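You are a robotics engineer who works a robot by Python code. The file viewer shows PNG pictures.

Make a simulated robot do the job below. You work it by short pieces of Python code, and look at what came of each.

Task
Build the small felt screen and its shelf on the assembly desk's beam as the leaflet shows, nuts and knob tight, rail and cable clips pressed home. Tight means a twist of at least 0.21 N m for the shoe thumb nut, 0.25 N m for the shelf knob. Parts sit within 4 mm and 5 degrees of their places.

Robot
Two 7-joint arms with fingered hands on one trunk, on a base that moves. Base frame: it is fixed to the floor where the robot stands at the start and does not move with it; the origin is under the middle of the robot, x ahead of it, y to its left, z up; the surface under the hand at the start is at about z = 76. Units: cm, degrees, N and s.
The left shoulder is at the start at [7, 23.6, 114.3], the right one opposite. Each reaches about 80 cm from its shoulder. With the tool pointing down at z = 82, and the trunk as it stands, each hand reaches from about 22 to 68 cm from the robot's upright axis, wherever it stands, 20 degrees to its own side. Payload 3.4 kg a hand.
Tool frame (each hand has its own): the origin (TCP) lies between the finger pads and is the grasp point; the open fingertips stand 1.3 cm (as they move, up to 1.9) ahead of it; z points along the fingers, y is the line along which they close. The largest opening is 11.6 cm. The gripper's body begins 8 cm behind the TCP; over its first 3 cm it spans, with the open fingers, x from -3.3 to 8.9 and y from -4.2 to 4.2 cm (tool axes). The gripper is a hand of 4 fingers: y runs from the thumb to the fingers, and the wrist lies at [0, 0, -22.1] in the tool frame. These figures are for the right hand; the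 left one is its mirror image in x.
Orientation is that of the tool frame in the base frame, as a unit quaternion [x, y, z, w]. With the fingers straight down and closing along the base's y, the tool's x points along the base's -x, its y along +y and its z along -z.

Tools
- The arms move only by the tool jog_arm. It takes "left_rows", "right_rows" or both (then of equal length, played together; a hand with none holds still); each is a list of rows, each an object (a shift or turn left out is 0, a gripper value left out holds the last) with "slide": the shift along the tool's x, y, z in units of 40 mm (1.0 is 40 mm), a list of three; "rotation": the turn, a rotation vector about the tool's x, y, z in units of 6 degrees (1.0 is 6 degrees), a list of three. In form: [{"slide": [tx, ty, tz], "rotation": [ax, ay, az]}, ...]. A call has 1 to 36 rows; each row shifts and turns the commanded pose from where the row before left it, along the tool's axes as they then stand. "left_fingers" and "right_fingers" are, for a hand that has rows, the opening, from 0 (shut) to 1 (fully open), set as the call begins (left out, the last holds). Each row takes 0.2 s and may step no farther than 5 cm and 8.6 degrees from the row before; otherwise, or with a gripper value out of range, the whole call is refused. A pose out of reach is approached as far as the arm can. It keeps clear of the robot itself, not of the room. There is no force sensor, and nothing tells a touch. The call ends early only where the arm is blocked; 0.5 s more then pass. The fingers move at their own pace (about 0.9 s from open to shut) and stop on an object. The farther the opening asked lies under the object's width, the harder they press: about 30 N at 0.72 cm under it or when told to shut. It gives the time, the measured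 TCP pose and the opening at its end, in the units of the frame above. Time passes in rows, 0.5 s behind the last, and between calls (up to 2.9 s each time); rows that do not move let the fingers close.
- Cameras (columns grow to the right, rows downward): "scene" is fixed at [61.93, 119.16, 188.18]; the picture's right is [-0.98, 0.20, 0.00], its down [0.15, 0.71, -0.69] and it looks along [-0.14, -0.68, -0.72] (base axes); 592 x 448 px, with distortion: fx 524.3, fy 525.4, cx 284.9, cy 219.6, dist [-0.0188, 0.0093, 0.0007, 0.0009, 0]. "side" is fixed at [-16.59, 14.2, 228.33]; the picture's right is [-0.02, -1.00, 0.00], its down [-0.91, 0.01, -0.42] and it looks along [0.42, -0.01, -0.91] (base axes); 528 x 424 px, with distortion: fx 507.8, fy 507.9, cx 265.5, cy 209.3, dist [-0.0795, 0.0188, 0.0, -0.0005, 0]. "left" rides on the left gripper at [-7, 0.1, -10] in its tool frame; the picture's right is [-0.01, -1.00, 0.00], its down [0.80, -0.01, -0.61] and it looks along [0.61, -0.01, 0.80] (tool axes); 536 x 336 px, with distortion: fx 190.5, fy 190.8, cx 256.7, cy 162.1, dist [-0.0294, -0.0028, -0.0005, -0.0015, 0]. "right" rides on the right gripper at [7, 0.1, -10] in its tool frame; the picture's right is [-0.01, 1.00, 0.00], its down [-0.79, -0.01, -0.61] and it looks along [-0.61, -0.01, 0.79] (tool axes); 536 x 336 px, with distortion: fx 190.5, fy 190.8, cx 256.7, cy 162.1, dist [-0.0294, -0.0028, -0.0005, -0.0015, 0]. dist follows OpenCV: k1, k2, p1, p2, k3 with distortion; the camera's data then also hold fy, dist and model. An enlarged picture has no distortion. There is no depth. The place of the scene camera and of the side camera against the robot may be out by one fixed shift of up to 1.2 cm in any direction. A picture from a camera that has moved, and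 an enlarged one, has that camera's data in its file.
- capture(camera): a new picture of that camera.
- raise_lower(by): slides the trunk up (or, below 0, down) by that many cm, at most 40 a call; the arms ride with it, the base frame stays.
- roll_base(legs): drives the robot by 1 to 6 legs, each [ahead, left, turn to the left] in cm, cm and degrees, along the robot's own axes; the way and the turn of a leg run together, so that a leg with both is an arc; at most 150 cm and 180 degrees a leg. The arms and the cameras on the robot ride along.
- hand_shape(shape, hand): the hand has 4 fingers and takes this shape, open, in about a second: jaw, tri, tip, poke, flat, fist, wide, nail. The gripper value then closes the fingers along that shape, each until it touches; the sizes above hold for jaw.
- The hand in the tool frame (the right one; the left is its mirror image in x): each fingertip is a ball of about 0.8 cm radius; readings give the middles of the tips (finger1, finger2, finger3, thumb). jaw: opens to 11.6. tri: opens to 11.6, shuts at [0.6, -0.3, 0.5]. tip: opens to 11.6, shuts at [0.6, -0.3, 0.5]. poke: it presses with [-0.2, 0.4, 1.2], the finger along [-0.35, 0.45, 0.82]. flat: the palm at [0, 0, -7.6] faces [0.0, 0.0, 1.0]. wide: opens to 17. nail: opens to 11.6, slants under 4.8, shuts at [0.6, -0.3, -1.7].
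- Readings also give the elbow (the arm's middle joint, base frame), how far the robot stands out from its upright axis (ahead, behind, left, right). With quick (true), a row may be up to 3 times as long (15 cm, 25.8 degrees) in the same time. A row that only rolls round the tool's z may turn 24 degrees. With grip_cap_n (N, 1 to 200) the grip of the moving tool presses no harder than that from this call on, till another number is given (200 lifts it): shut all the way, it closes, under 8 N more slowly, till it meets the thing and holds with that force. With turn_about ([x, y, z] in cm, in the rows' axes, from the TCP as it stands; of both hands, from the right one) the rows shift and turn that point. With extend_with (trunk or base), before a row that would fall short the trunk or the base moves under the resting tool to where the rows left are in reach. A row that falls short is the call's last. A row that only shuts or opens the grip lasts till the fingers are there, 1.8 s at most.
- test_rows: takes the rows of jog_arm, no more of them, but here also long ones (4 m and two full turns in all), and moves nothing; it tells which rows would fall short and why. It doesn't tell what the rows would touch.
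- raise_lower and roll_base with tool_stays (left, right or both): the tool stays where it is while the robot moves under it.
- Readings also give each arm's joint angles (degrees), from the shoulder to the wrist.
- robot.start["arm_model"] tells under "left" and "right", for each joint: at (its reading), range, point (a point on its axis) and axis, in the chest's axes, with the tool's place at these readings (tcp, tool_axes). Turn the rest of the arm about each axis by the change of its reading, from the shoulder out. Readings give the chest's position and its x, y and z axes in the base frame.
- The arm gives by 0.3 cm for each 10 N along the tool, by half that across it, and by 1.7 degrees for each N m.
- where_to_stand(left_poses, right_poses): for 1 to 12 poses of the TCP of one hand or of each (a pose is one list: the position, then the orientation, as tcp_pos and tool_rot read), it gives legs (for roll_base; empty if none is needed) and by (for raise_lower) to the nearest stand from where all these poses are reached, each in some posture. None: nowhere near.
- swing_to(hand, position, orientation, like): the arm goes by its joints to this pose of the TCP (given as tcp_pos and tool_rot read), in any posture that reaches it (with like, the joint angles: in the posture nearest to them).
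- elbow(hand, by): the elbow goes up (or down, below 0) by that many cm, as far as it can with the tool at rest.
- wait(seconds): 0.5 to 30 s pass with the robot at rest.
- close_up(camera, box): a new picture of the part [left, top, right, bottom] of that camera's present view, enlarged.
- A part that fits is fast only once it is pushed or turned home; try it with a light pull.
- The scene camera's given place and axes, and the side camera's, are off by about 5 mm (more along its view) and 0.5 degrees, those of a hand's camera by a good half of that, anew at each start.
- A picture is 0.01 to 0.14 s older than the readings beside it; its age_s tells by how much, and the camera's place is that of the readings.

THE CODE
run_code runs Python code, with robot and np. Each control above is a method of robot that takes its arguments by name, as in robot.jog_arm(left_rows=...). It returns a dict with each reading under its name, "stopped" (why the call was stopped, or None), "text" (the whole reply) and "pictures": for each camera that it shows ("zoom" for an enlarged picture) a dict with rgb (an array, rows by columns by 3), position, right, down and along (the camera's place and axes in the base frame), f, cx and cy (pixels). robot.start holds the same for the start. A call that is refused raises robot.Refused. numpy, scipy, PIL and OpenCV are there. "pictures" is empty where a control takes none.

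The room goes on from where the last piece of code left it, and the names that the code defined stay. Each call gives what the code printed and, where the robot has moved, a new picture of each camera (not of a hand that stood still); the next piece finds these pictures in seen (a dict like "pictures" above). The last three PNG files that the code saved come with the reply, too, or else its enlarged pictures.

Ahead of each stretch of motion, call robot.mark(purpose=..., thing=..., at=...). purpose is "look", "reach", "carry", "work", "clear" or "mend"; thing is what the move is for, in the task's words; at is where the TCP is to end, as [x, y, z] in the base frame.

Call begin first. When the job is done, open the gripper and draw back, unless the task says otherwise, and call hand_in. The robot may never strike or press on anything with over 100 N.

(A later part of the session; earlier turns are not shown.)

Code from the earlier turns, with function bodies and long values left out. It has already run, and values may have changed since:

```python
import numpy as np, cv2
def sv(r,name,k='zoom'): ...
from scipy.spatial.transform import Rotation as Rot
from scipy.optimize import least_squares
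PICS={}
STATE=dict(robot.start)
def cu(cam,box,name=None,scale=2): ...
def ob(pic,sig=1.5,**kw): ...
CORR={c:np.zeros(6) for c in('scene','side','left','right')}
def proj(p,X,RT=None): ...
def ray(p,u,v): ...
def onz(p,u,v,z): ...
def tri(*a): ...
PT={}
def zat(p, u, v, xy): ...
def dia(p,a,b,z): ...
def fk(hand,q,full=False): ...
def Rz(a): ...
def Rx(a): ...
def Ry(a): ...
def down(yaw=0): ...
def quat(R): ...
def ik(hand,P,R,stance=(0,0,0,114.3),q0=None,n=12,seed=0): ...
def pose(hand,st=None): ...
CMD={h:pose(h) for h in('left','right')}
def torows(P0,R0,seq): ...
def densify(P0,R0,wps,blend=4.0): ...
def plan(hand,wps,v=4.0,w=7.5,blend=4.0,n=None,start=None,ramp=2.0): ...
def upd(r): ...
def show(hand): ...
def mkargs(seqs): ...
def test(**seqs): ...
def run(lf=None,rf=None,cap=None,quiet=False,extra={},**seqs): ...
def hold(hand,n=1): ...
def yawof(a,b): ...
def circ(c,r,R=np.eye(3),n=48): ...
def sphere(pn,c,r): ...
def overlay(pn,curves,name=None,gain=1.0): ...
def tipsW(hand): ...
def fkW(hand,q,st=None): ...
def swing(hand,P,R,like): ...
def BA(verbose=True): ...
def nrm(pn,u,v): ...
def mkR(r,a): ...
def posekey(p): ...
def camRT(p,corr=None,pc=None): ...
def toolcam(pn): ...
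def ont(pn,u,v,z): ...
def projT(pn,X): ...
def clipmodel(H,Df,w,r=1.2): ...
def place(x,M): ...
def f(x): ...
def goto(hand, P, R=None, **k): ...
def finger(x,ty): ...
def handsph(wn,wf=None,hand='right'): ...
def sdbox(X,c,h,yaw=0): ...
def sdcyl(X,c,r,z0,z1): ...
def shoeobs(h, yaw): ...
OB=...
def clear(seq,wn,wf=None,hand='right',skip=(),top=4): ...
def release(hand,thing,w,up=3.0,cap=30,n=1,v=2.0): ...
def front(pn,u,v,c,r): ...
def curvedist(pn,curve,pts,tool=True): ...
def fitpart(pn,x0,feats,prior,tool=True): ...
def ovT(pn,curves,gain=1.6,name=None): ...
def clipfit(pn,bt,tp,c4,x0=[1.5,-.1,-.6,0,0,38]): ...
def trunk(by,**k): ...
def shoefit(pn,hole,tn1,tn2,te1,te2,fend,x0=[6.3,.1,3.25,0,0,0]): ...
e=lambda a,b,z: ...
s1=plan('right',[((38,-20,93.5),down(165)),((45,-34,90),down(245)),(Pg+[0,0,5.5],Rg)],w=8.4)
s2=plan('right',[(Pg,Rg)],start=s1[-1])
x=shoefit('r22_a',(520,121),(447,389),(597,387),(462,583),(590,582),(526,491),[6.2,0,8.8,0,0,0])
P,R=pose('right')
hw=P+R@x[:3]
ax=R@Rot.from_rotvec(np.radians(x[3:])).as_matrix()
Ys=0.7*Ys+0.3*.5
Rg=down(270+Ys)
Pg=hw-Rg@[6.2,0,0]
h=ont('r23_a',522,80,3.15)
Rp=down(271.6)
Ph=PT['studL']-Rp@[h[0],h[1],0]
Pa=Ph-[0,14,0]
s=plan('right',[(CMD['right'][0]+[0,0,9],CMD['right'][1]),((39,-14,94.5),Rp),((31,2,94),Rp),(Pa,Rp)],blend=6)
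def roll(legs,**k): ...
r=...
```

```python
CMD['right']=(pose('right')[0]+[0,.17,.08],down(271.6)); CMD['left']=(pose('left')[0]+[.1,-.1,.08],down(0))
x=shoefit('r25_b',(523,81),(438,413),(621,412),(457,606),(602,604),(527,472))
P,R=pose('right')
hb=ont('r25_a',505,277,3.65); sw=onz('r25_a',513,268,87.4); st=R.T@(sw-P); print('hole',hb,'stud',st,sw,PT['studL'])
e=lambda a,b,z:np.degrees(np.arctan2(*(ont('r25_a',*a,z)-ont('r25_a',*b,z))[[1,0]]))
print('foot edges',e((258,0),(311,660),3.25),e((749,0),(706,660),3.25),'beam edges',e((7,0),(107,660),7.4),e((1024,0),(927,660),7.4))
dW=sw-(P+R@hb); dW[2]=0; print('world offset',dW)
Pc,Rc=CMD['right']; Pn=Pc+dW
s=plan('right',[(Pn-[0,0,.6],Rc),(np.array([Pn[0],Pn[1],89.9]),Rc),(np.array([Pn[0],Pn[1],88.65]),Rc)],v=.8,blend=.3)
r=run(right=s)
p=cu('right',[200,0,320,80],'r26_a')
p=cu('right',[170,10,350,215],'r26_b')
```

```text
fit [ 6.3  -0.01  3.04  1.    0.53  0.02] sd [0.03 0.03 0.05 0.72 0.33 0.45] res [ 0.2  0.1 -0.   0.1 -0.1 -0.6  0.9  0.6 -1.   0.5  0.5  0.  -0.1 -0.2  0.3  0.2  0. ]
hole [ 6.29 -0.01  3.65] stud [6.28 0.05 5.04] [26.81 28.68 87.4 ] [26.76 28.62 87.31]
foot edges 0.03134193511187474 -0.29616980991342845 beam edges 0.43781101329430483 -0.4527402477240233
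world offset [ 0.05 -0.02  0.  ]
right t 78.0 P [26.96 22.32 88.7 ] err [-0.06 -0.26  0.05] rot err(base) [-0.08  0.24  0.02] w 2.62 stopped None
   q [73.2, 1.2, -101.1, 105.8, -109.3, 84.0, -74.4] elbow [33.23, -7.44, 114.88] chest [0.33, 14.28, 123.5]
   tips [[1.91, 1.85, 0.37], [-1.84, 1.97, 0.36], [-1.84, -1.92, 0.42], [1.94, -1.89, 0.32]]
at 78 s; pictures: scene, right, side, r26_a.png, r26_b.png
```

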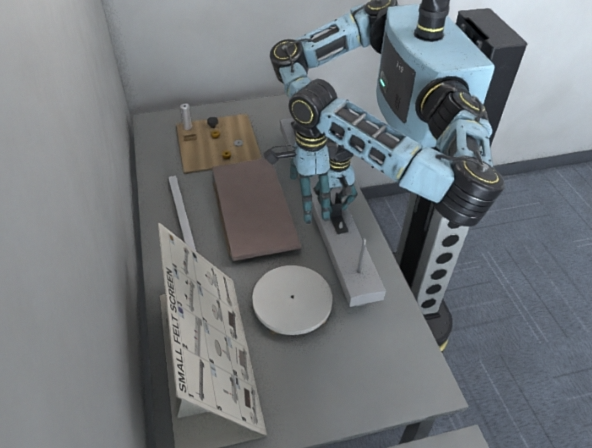

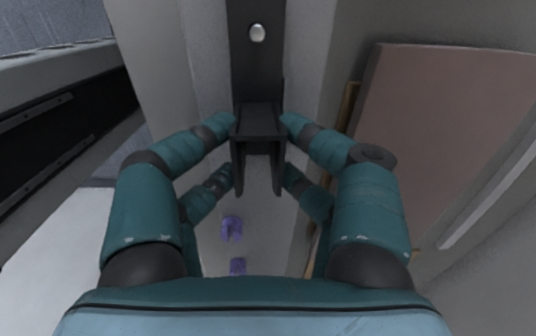

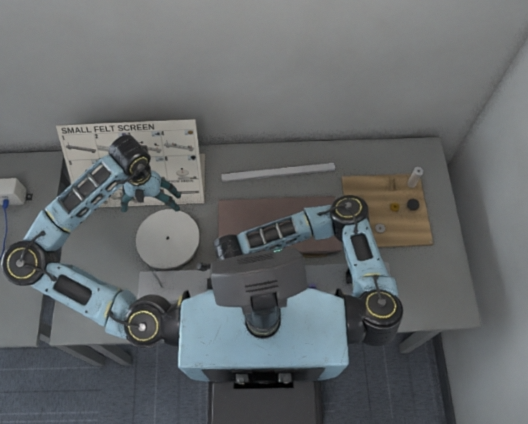

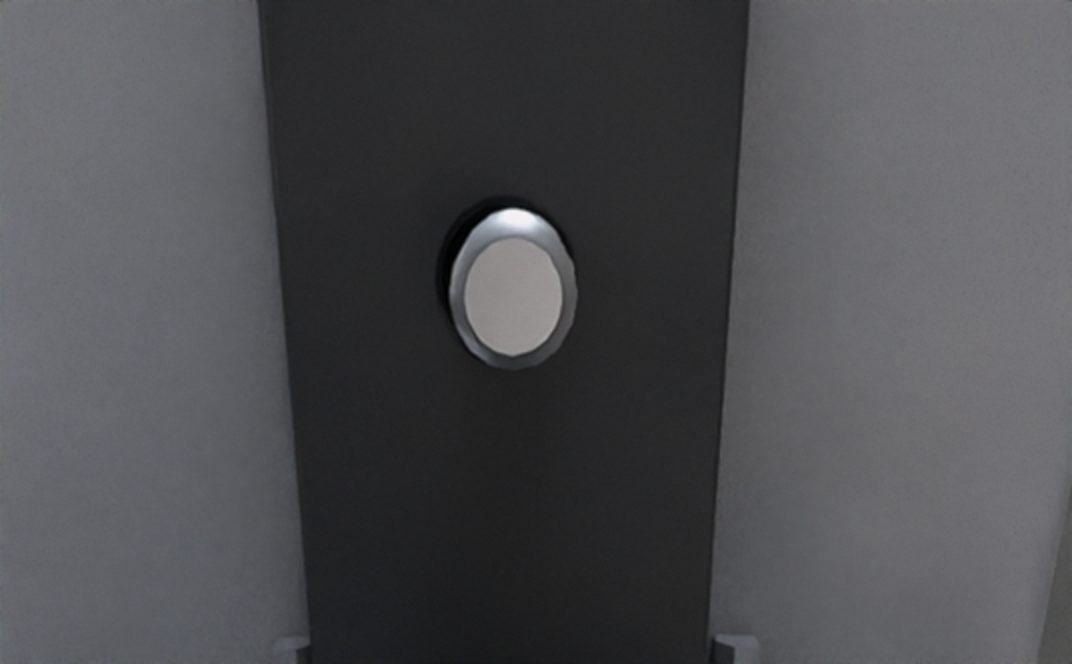

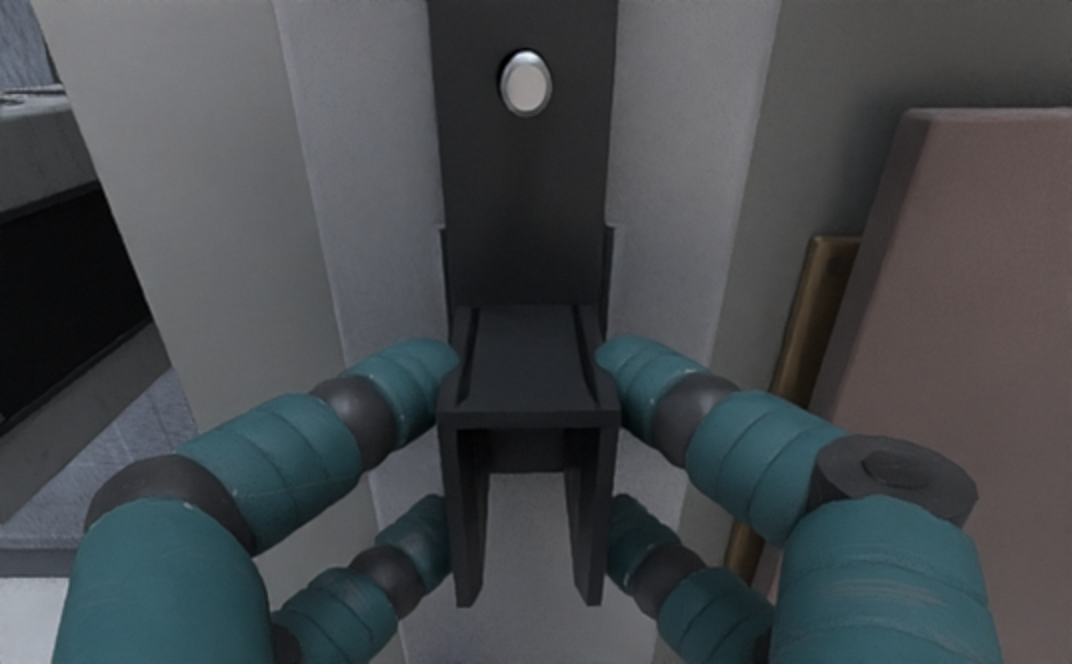

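```python
ob('r25_a',2,studL=(513,268)); ob('r26_a',2,studL=(513,296))
BA(['studL','studR','nut1','nut2'])
OB['sh1']=shoeobs(np.array([PT['studL'][0],PT['studL'][1],85.6]),1.6)
for w in(-0.3,1.4):
  for z in(88.7,88.2,87.7,87.1):
    c=[clear([(np.array([*PT['studL'][:2],z]),down(271.6+a))],w,skip=[k for k in OB if k!='sh1'])[0][1] for a in range(0,91,10)]
    print(w,z,c)
release('right','shoe',4.4,up=4.6,n=1)
Rg=down(262); Pg=PT['nut1'].copy(); Pg[2]=78.35
s1=plan('right',[((36,8,94),Rg),((49,-14,88),Rg),(Pg+[0,0,5],Rg)],blend=6)
print(len(s1),clear(s1,2.4))
s2=plan('right',[(Pg,Rg)],start=s1[-1]); print(clear(s2,2.4))
r=test(right=s1+s2)
if 'every row' in r['text']:
    robot.mark(purpose='reach',thing='shoe thumb nut',at=Pg.round(1).tolist())
    r=run(right=s1,rf=2.6/11.6)
    p=cu('right',[170,30,350,190],'r27_a')
    overlay('r27_a',[circ(PT['nut1'],1.46),circ(PT['nut1'],.43),circ(PT['nut1']-[0,0,1],1.46)],gain=1.4)
```

```text
scene [-0.01 -0.16  0.24 -0.1   0.45  0.01] sd [0.28 0.3  0.23 0.11 0.1  0.09]
side [ 0.09  0.11  0.55  0.02 -0.03 -0.05] sd [0.48 0.43 0.21 0.15 0.17 0.08]
left [-0.21 -0.02 -0.05  0.05  0.09  0.15] sd [0.09 0.12 0.1  0.15 0.13 0.11]
right [-0.07 -0.06  0.14 -0.11 -0.05 -0.19] sd [0.03 0.04 0.05 0.1  0.09 0.08]
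nut1 [ 51.88 -17.63  78.32] sd [0.03 0.03 0.07]
nut2 [ 54.17 -29.38  78.36] sd [0.03 0.03 0.06]
studL [26.81 28.65 87.34] sd [0.03 0.04 0.13]
studR [ 28.12 -18.54  87.41] sd [0.03 0.03 0.07]
rms 1.2752603499763926 [('c0_tray', 's2TN2', array([2.3, 5.4])), ('s0_tray', 's2TE1', array([0.1, 3.5])), ('s1_tray', 'clip1', array([2.5, 4. ])), ('r1_f', 'fix', array([ 4.2, -1.8])), ('r1_f', 'fix', array([5.1, 1.9])), ('r1_f', 'fix', array([10.9, -5.5]))]
largest pose corr [0.09 0.07 0.03 0.06 0.08 0.06]
-0.3 88.7 [1.11, 0.77, 0.43, 0.22, 0.09, 0.05, 0.09, 0.18, 0.34, 0.66]
-0.3 88.2 [1.11, 0.76, 0.34, 0.04, -0.12, -0.2, -0.18, -0.08, 0.06, 0.38]
-0.3 87.7 [0.8, 0.76, 0.31, -0.12, -0.33, -0.44, -0.45, -0.36, -0.21, 0.11]
-0.3 87.1 [0.2, 0.2, 0.2, -0.23, -0.55, -0.7, -0.74, -0.66, -0.54, -0.19]
1.4 88.7 [1.17, 0.81, 0.35, -0.05, -0.27, -0.37, -0.39, -0.33, -0.19, 0.16]
1.4 88.2 [1.17, 0.81, 0.35, -0.16, -0.46, -0.56, -0.59, -0.55, -0.45, -0.08]
1.4 87.7 [0.8, 0.8, 0.35, -0.19, -0.63, -0.77, -0.83, -0.77, -0.66, -0.29]
1.4 87.1 [0.2, 0.2, 0.2, -0.19, -0.79, -0.99, -1.06, -1.02, -0.87, -0.47]
right t 80.2 P [26.95 22.35 93.28] err [-0.07 -0.23  0.03] rot err(base) [-0.08  0.24 -0.14] w 4.35 stopped None
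   q [77.0, 1.5, -96.0, 108.9, -104.3, 88.3, -73.3] elbow [33.38, -7.69, 116.85] chest [0.38, 14.26, 123.5]
   tips [[1.95, 3.1, 0.4], [-1.91, 2.9, 0.5], [-1.86, -3.01, 0.4], [1.85, -2.99, 0.49]]
15 [('sh1', 1.64), ('nut1', 3.92), ('tray', 5.2), ('panel', 5.38)]
[('tray', 0.2), ('nut1', 0.46), ('table', 0.95), ('panel', 4.58)]
every row is in reach
right fingertips at the last pose, as now bent (base frame): [[55.0, -16.5, 77.9], [54.4, -20.3, 77.8], [48.5, -19.4, 77.9], [49.0, -15.7, 77.8]]
right t 84.2 P [ 51.65 -17.97  83.23] err [-0.23 -0.34 -0.12] rot err(base) [0.09 0.08 0.13] w 2.52 stopped None
   q [71.3, 50.7, -94.9, 77.3, -97.7, 68.6, -143.7] elbow [25.56, -28.75, 116.93] chest [0.41, 14.0, 123.45]
   tips [[1.89, 2.04, 0.5], [-1.95, 2.07, 0.47], [-1.95, -2.06, 0.53], [1.85, -2.08, 0.49]]
at 84 s; pictures: scene, right, side, r27_a.png, ov_r27_a.png
```

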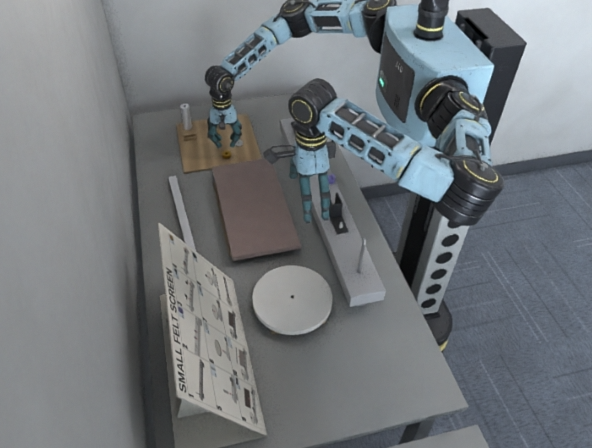

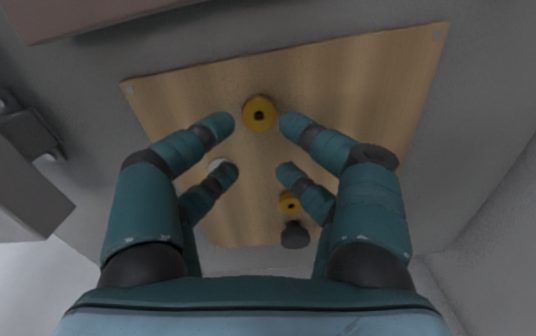

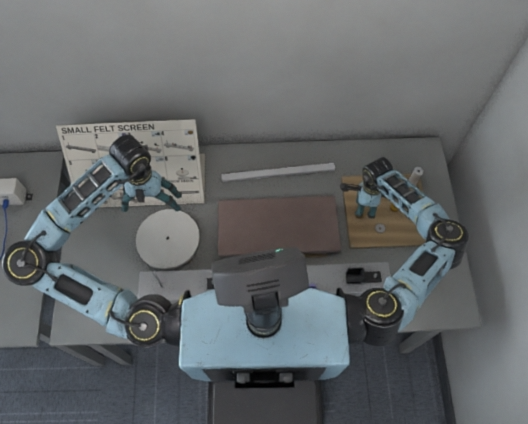

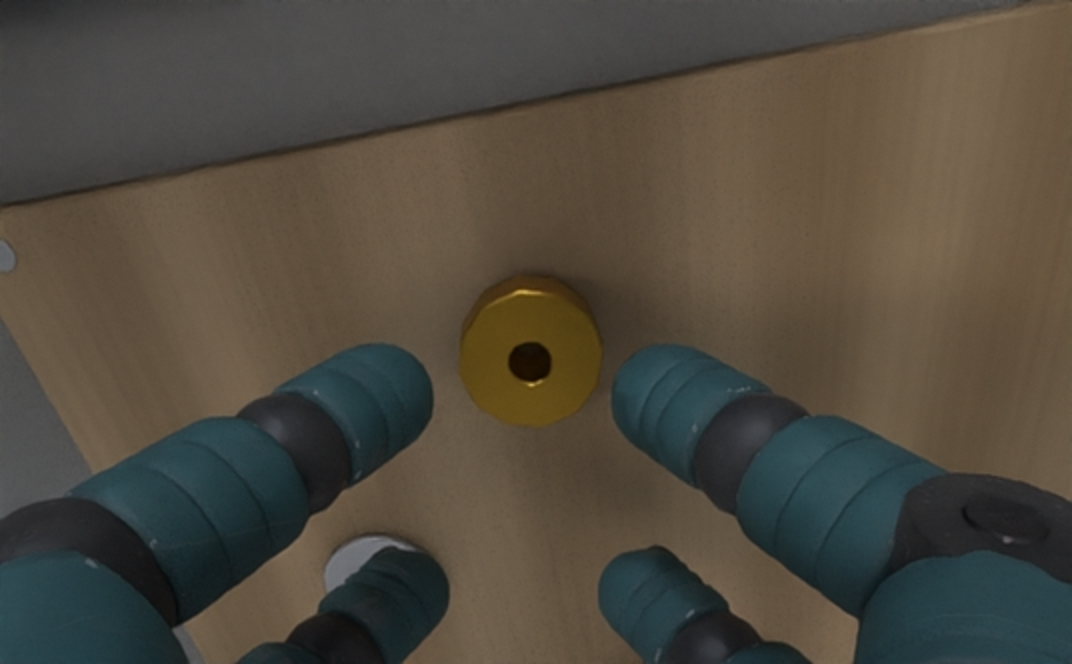

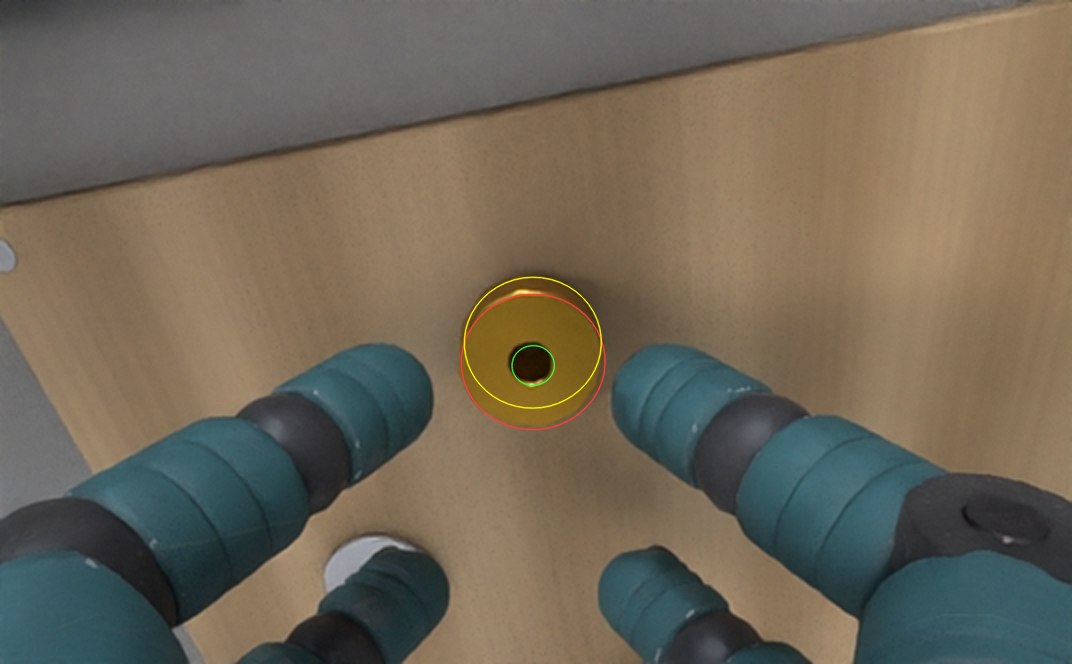

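```python
def rebase(hand,d): CMD[hand]=(CMD[hand][0]+np.array(d),CMD[hand][1])
rebase('right',[-.14,-.28,-.05])
ob('r27_a',1.5,nut1=(530,363))
nw=onz('r27_a',530,363,78.32); print(nw)
Pg=nw.copy(); Pg[2]=78.33
r=run(right=goto('right',Pg,Rg,v=2.2)); print(pose('right')[0]-Pg)
r=run(right=hold('right',2),rf=0,cap=30)
p=cu('right',[200,95,320,205],'r28_a')
```

```text
[ 51.84 -17.57  78.32]
right t 85.7 P [ 51.84 -17.57  78.24] err [-0.09 -0.06 -0.16] rot err(base) [0.09 0.08 0.13] w 2.52 stopped None
   q [66.4, 45.3, -95.6, 68.9, -98.2, 63.3, -145.8] elbow [26.58, -27.29, 114.61] chest [0.41, 14.01, 123.45]
   tips [[1.89, 2.04, 0.5], [-1.95, 2.07, 0.47], [-1.95, -2.06, 0.53], [1.85, -2.08, 0.49]]
[ 0.    0.   -0.09]
right t 87.7 P [ 51.84 -17.56  78.21] err [-0.09 -0.05 -0.19] rot err(base) [0.09 0.08 0.13] w 0.21 stopped None
   q [66.3, 45.3, -95.6, 69.0, -98.3, 63.3, -145.7] elbow [26.58, -27.29, 114.61] chest [0.42, 14.0, 123.45]
   tips [[1.96, 0.44, 0.29], [-1.98, 0.2, 0.09], [-1.92, -0.34, 0.36], [1.99, -0.21, 0.12]]
at 88 s; pictures: scene, right, side, r28_a.png
```

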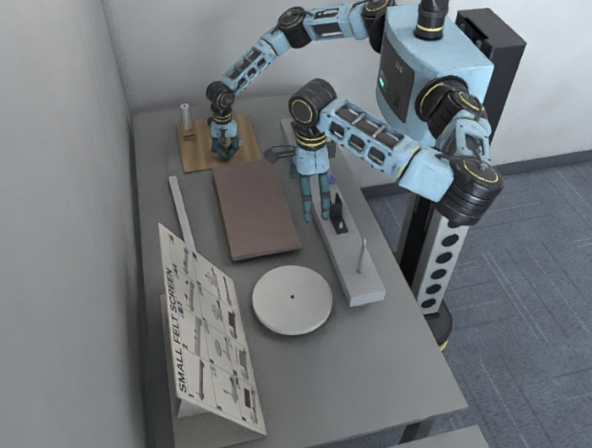

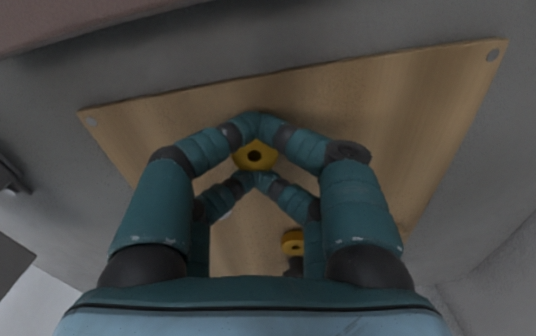

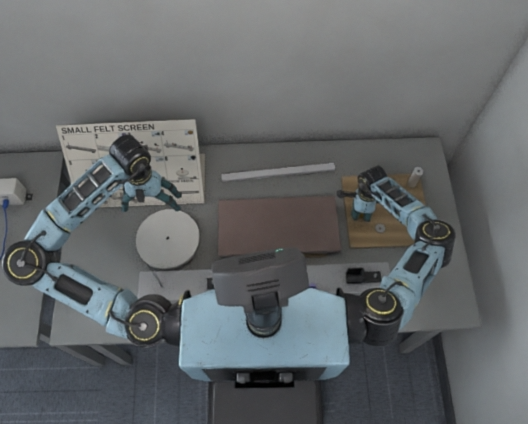

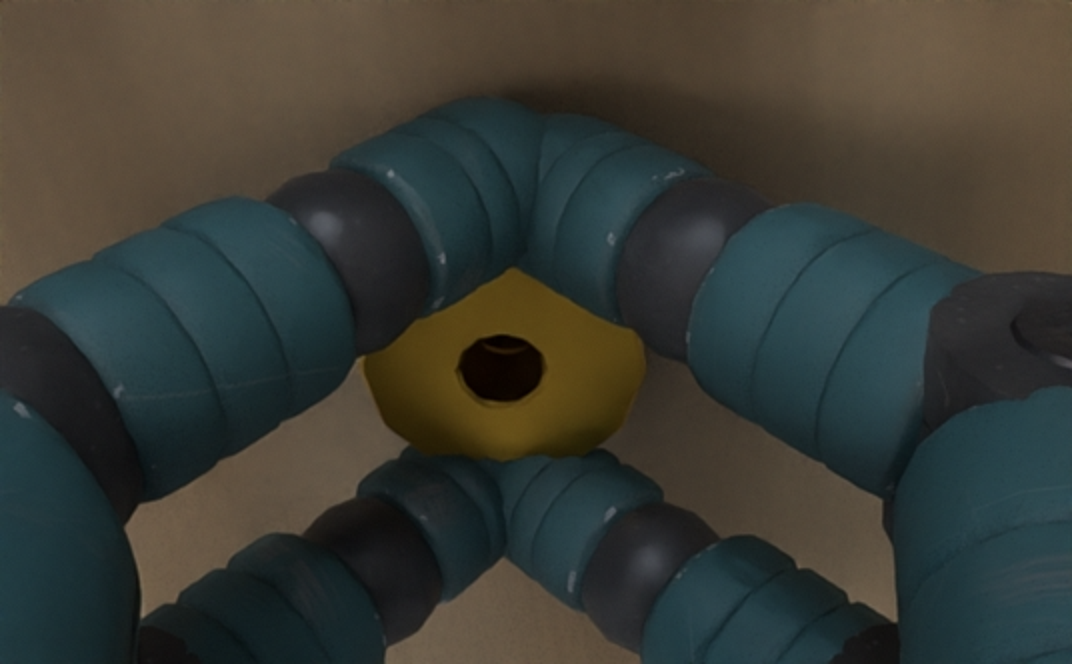

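```python
print('nut in tool',ont('r28_a',502,371,-.1))
Rp=down(271.6+24); Ph=PT['studL'].copy(); Ph[2]=94.5
robot.mark(purpose='carry',thing='shoe thumb nut',at=[round(Ph[0],1),round(Ph[1],1),88.2])
s0=plan('right',[(CMD['right'][0]+[0,0,3],CMD['right'][1])],v=1.2,ramp=1)
s=plan('right',[(CMD['right'][0]+[-1,1,10],CMD['right'][1]),((36,12,95),down(285)),(Ph,Rp)],start=s0[-1],blend=6)
r=test(right=s0+s)
r=run(right=s0)
p=cu('right',[200,95,320,205],'r29_a')
```

```text
nut in tool [-0.06 -0.18 -0.1 ]
every row is in reach
right fingertips at the last pose, as now bent (base frame): [[26.4, 30.5, 94.3], [27.9, 27.0, 94.4], [27.3, 26.8, 94.2], [25.8, 30.4, 94.4]]
right t 89.2 P [ 51.85 -17.5   81.38] err [-0.08  0.01 -0.02] rot err(base) [0.09 0.08 0.13] w 0.0 stopped None
   q [69.2, 48.2, -94.8, 74.1, -98.3, 66.8, -144.0] elbow [26.11, -27.89, 116.12] chest [0.42, 14.0, 123.45]
   tips [[1.83, 0.51, 0.42], [-1.81, 0.0, 0.26], [-1.87, -0.5, 0.44], [2.0, -0.17, 0.3]]
at 89 s; pictures: scene, right, side, r29_a.png
```

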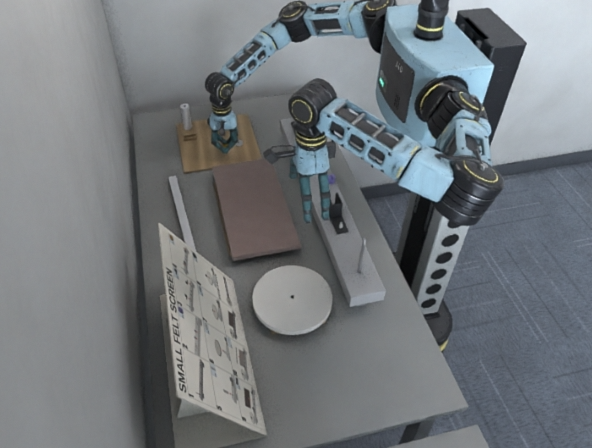

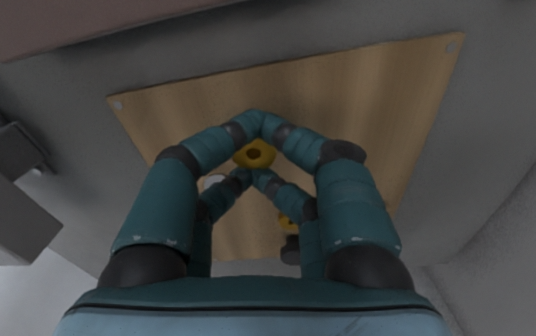

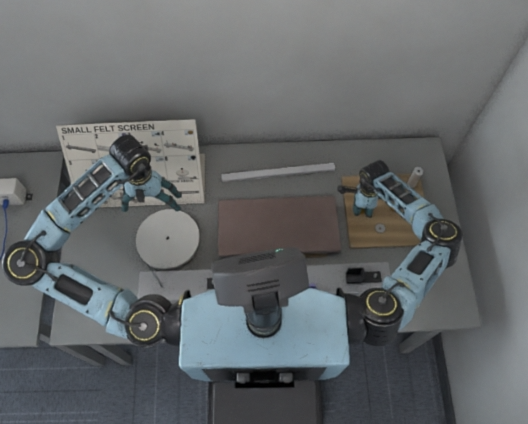

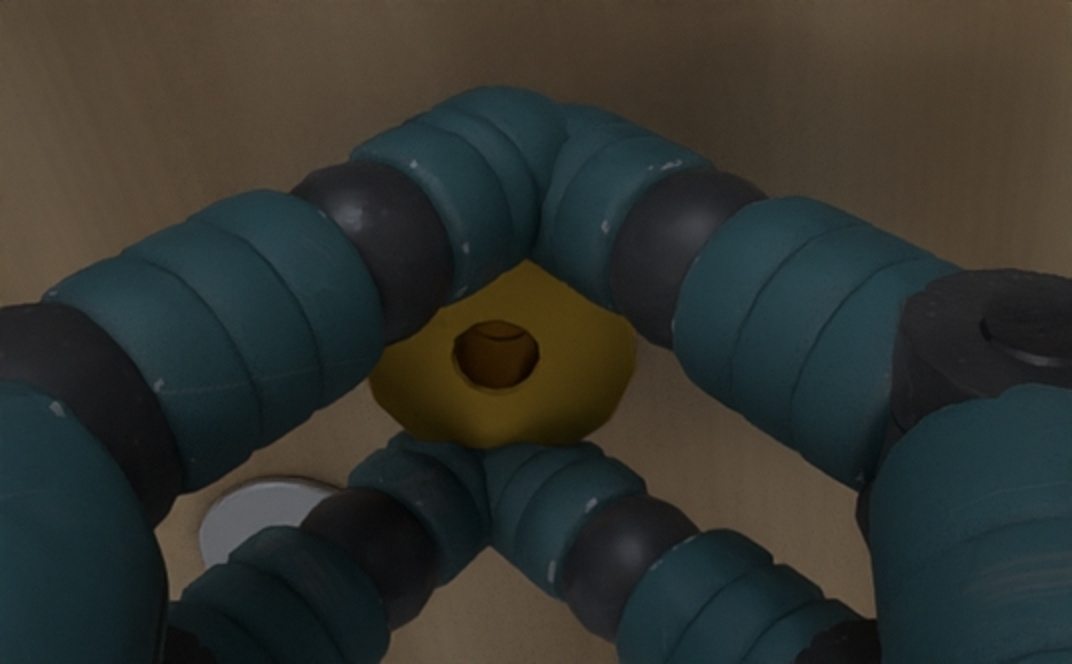

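```python
r=run(right=s,rf=0,cap=12)
p=cu('right',[200,70,320,205],'r30_a')
print(proj('r30_a',PT['studL']))
p=cu('left',[290,105,390,175],'l30')
```

```text
right t 93.3 P [26.95 28.75 94.39] err [ 0.14  0.1  -0.11] rot err(base) [-0.48  0.31 -0.02] w 0.0 stopped None
   q [79.7, -11.9, -94.7, 94.1, -99.9, 88.4, -98.9] elbow [32.58, -0.95, 117.84] chest [0.24, 14.31, 123.2]
   tips [[1.88, 0.61, 0.44], [-1.81, 0.0, 0.26], [-1.97, -0.6, 0.56], [2.0, -0.17, 0.3]]
[516.24 203.08]
at 93 s; pictures: scene, right, side, r30_a.png, l30.png
```

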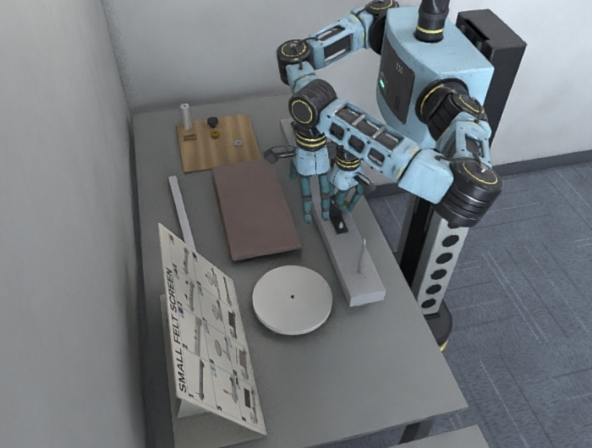

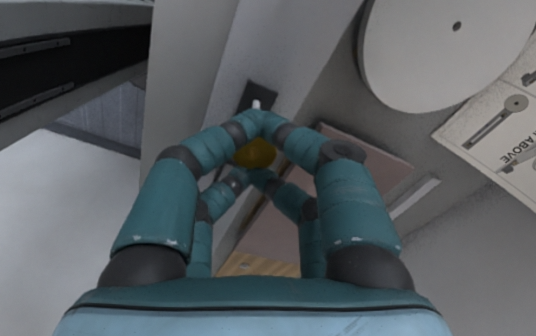

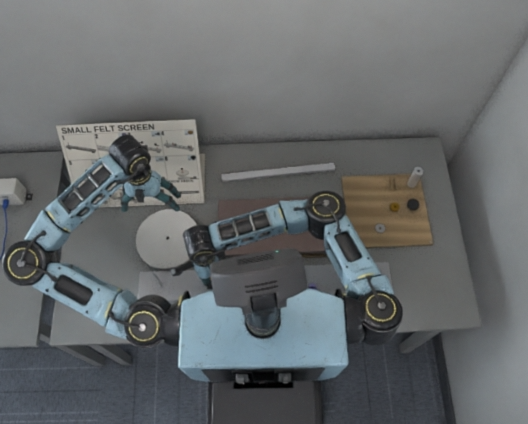

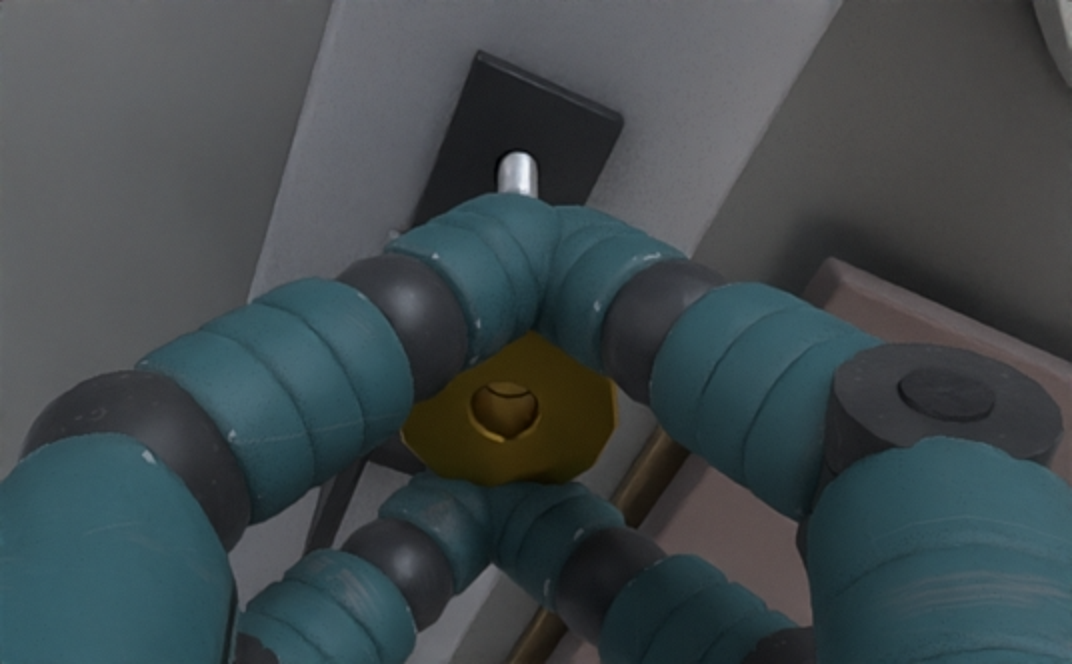

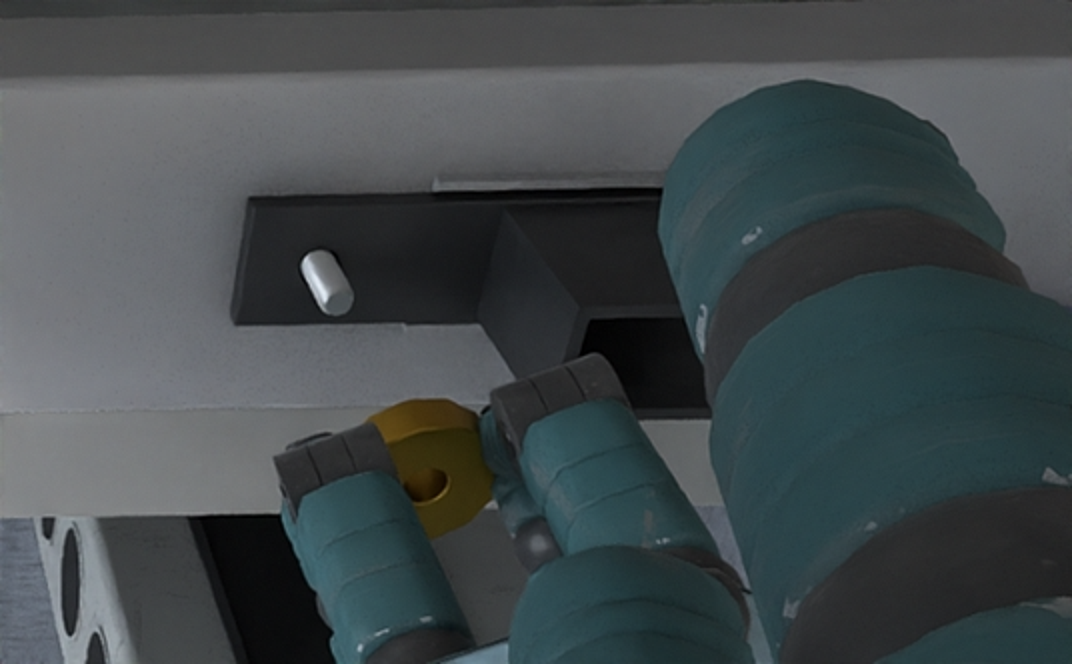

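```python
ob('l30',1.5,studL=(340,301))
p=cu('left',[190,20,310,175],'l30b')
BA(['studL'])
def fitW(x0,feats,prior,pr=True):
    # feats: (pic, curve in the part's frame, points)
    def f(x):
        r=[curvedist(pn,place(x,c),np.array(p,float),False)/sg if len(c)>1 else (proj(pn,place(x,c))[0]-np.array(p))/sg for pn,c,p,sg in feats]
        return np.concatenate(r+[(x-np.array(x0))/np.array(prior)])
    s=least_squares(f,np.array(x0,float)); sd=np.sqrt(np.diag(np.linalg.inv(s.jac.T@s.jac)))
    if pr: print('fit',s.x,'sd',sd,'res',s.fun.round(1))
    return s.x
O=np.zeros((1,3))
feats=[('r30_a',O,(504,411),1.5),('l30',O,(425,483),2),
 ('r30_a',circ([0,0,0],1.42),[(404,437),(420,458),(440,475),(500,485),(560,482),(595,458),(614,425),(611,385)],3),
 ('l30',circ([0,0,0],1.42),[(388,443),(430,429),(472,433),(434,539),(468,525),(492,499)],2.5),
 ('l30',circ([0,0,-.95],1.44),[(370,419),(410,400),(448,400),(474,412)],2.5)]
P,R=pose('right'); x=fitW([*P,0,0,0],feats,[1,1,1,8,8,.1])
nb=place(x,np.array([[0,0,-1.4]]))[0]; print('top in tool',R.T@(x[:3]-P),'bottom',nb,R.T@(nb-P))
print('stud by right cam',onz('r30_a',517,151,85.6)-0.375*R[:,0],PT['studL'],onz('l30',340,301,PT['studL'][2]))
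overlay('l30',[place(x,c) for pn,c,_,_ in feats if pn=='l30'],gain=1.5)
overlay('r30_a',[place(x,c) for pn,c,_,_ in feats if pn=='r30_a']+[place(x,circ([0,0,0],.43))],gain=1.5)
```

```text
scene [-0.01 -0.17  0.24 -0.1   0.45  0.  ] sd [0.28 0.3  0.23 0.1  0.1  0.09]
side [ 0.08  0.1   0.56  0.01 -0.03 -0.06] sd [0.48 0.42 0.21 0.15 0.17 0.08]
left [-0.21 -0.03 -0.05  0.04  0.1   0.13] sd [0.09 0.11 0.09 0.15 0.12 0.1 ]
right [-0.06 -0.06  0.14 -0.1  -0.05 -0.19] sd [0.03 0.04 0.05 0.1  0.08 0.08]
studL [26.81 28.65 87.35] sd [0.03 0.04 0.12]
rms 1.2463137497780488 [('c0_tray', 's2TN2', array([2.3, 5.3])), ('s1_tray', 'clip1', array([2.5, 4. ])), ('r1_f', 'fix', array([ 3.8, -2.2])), ('r1_f', 'fix', array([4.7, 1.7])), ('r1_f', 'fix', array([10.4, -5.9]))]
largest pose corr [0.09 0.07 0.03 0.06 0.08 0.07]
fit [26.68 28.8  94.44  1.96 -0.13  0.  ] sd [0.01 0.02 0.03 1.46 1.34 0.1 ] res [ 0.3 -0.9  1.2  1.1 -0.2 -0.1  0.4 -2.3  0.2  0.3  0.4 -0.4  0.6 -0.7 -1.   0.2  0.9  0.5 -0.1  0.1  0.1  1.  -0.3  0.   0.1  0.2 -0.   0. ]
top in tool [ 0.16 -0.22 -0.05] bottom [26.68 28.84 93.04] [ 0.21 -0.19  1.35]
stud by right cam [26.81 28.64 85.6 ] [26.81 28.65 87.35] [26.81 28.65 87.35]
at 93 s; pictures: l30b.png, ov_l30.png, ov_r30_a.png
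```

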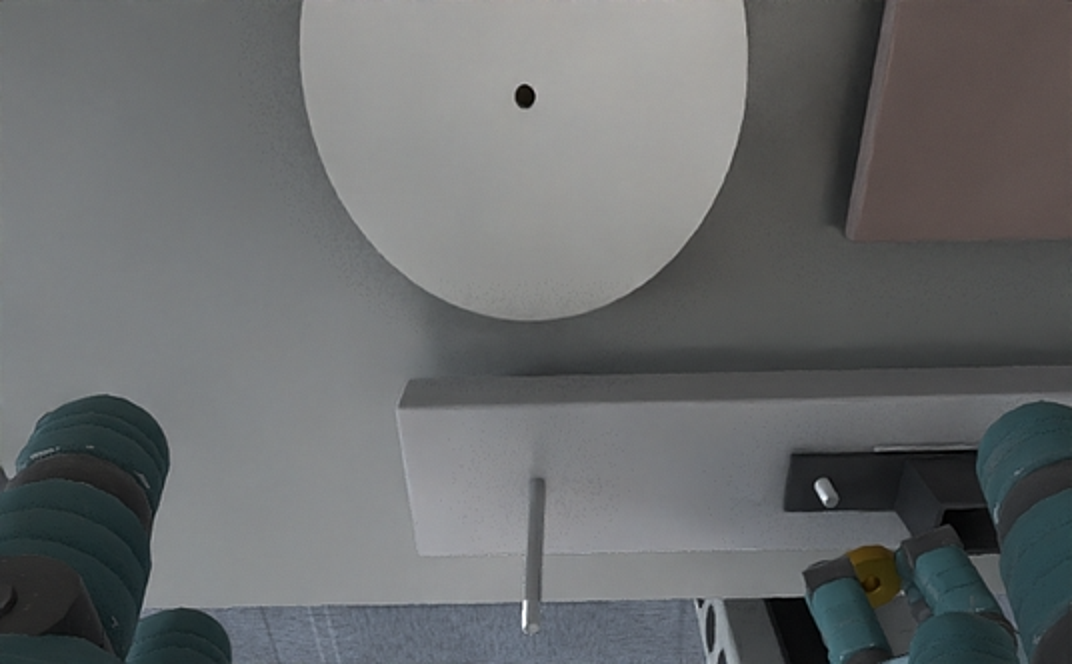

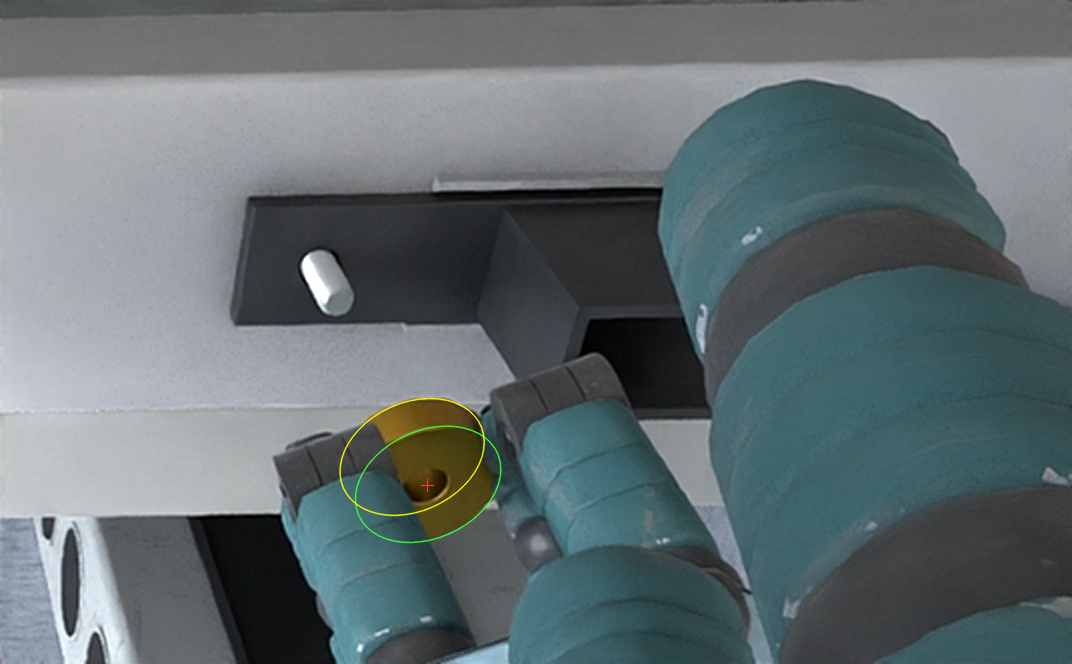

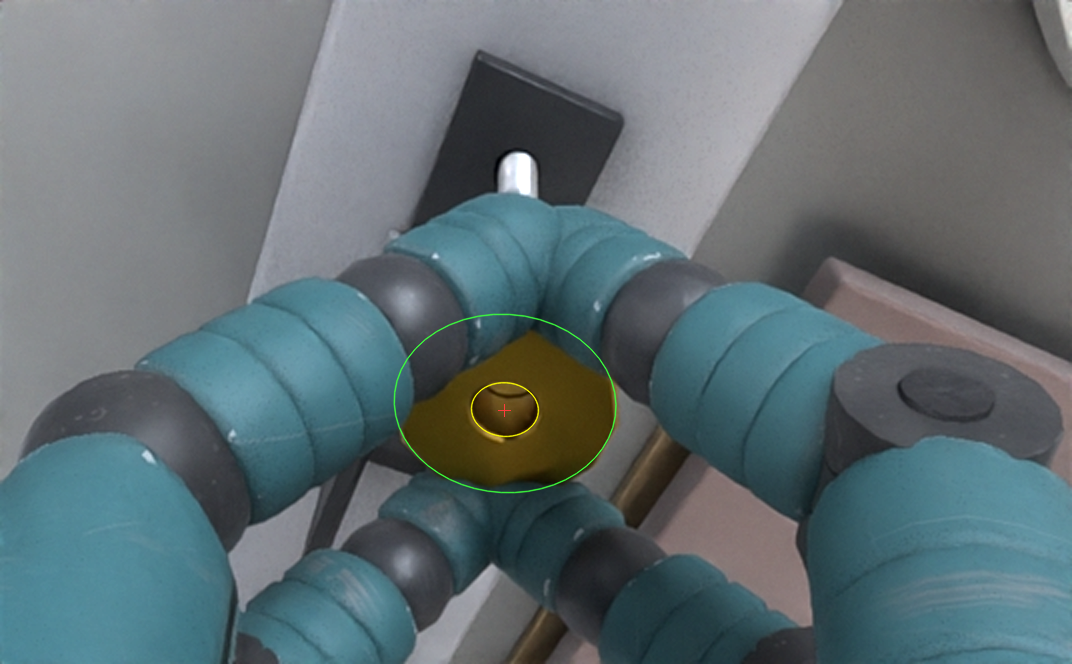

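```python
ob('l30b',1.5,disc=(525,96),rod=(531,628),rodb=(538,484))
nb=np.array([.19,-.2,1.35]); P,R=pose('right'); Pt=PT['studL']-R@nb+[0,0,.25]
r=run(right=goto('right',Pt,v=2.2)); print(pose('right')[0]-Pt)
p=cu('left',[300,115,370,165],'l31')
p=cu('right',[200,70,320,205],'r31_a')
P,R=pose('right'); top=P+R@[.16,-.22,-.05]
overlay('l31',[circ(top,1.42),circ(top-[0,0,.95],1.44),circ(PT['studL'],.3),circ(PT['studL']-[0,0,1.75],.38)],gain=1.5)
```

```text
right t 95.4 P [26.92 28.48 89.09] err [-0.02  0.01  0.03] rot err(base) [-0.13  0.22 -0.18] w 0.0 stopped None
   q [75.5, -11.7, -101.2, 91.7, -104.5, 82.4, -99.8] elbow [32.44, -1.49, 115.9] chest [0.23, 14.32, 123.2]
   tips [[1.88, 0.61, 0.44], [-1.81, 0.0, 0.26], [-1.97, -0.6, 0.56], [2.0, -0.17, 0.3]]
[-0.16 -0.09  0.14]
at 95 s; pictures: scene, right, side, l31.png, r31_a.png, ov_l31.png
```

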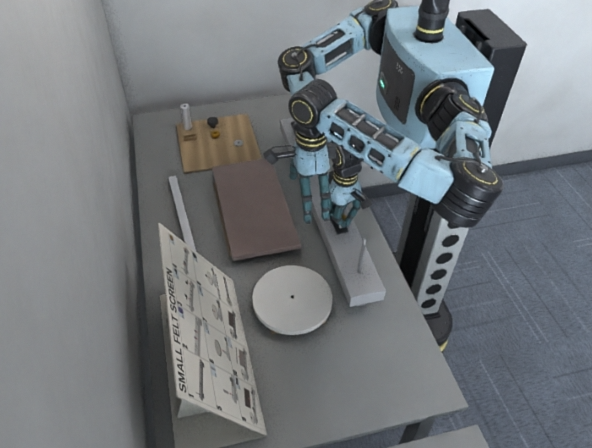

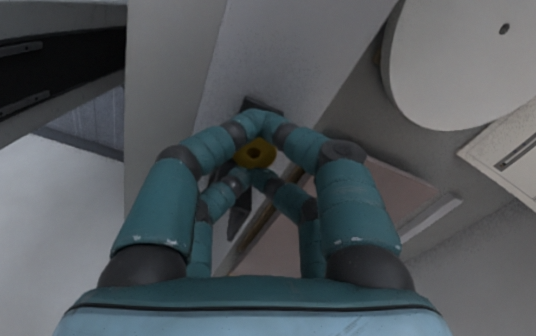

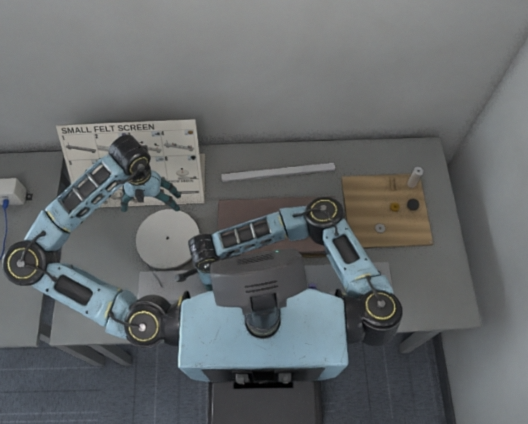

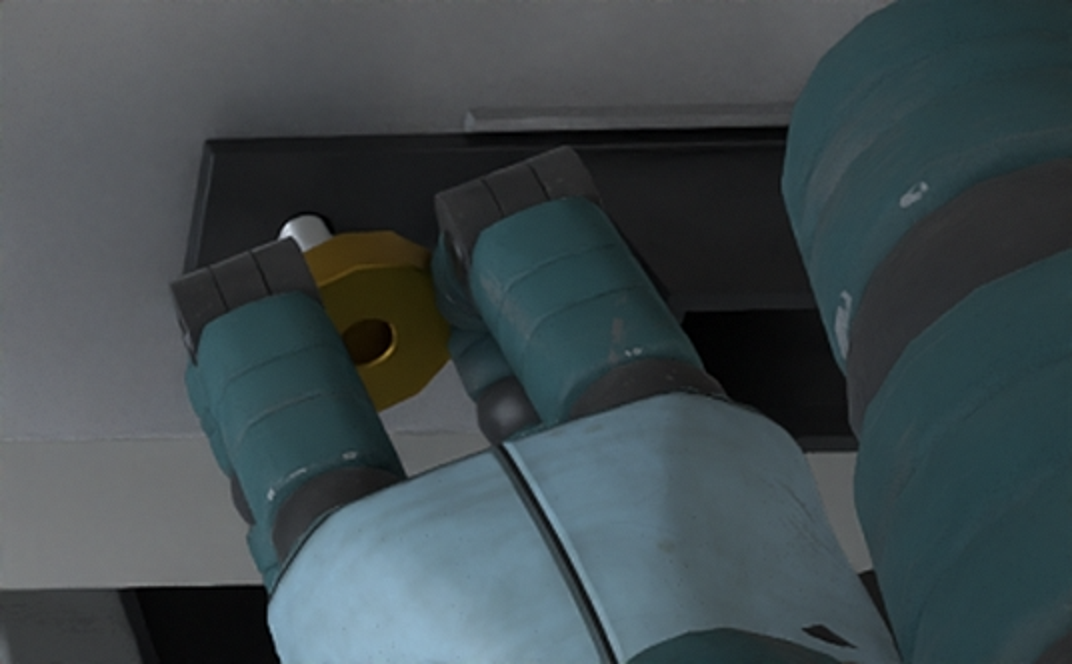

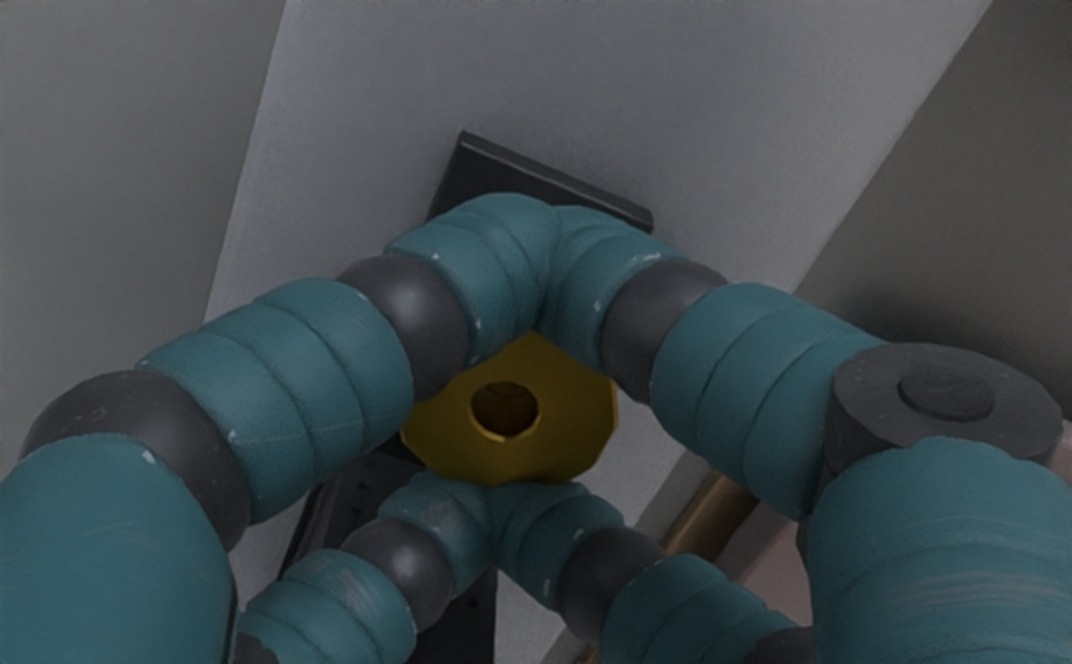

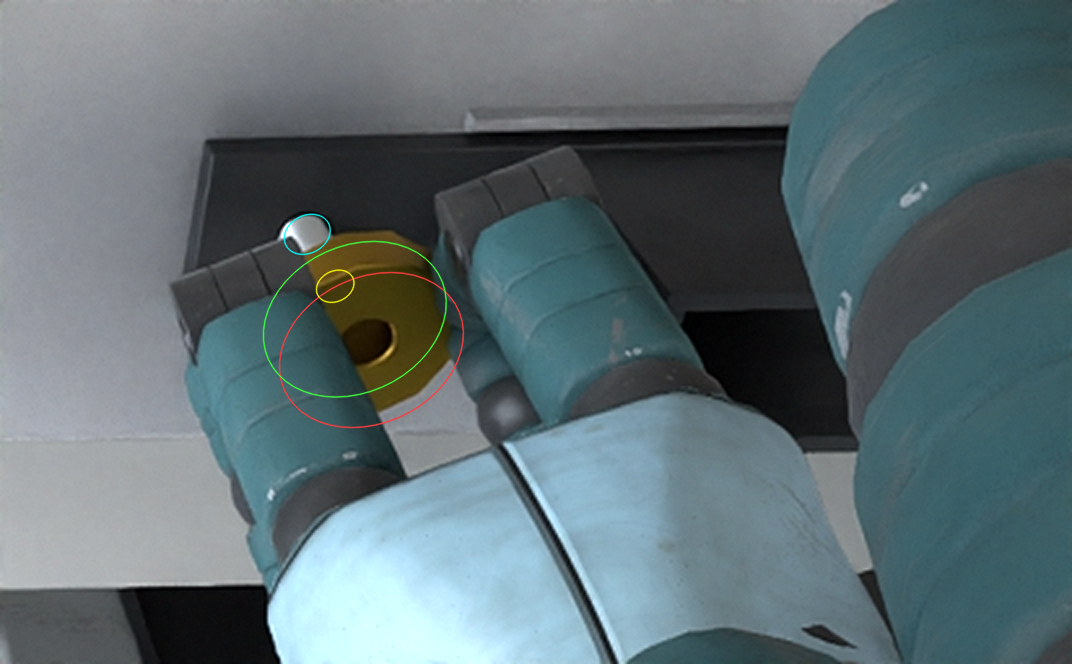

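```python
c1=onz('r30_a',479,51,85.6); c2=onz('r30_a',624,118,85.6)
p=PICS['r31_a']; P,R=pose('right')
def f(x):
    RT=camRT(p,CORR['right'],x)
    Rr=Rot.from_rotvec(np.radians(x[3:])).as_matrix()@R
    return np.concatenate([(proj(p,np.array([c1,c2]),RT)-[(463,131),(652,213)]).ravel()/1.5,(proj('l31',P+x[:3]+Rr@[.16,-.22,-.05])-[368,342])/2,x[:3]/.1,x[3:]/.15])
s=least_squares(f,np.zeros(6)); print(s.x,s.fun.round(1))
d=PT['studL']-(P+s.x[:3]+R@nb); print('stud - nut bottom',d)
```

```text
[ 0.13  0.01 -0.01 -0.06 -0.01  0.  ] [-0.9  0.4  0.5  1.   1.9  0.8  1.3  0.1 -0.1 -0.4 -0.1  0. ]
stud - nut bottom [ 0.02  0.08 -0.38]
at 95 s; pictures: none, as the robot has not moved
```

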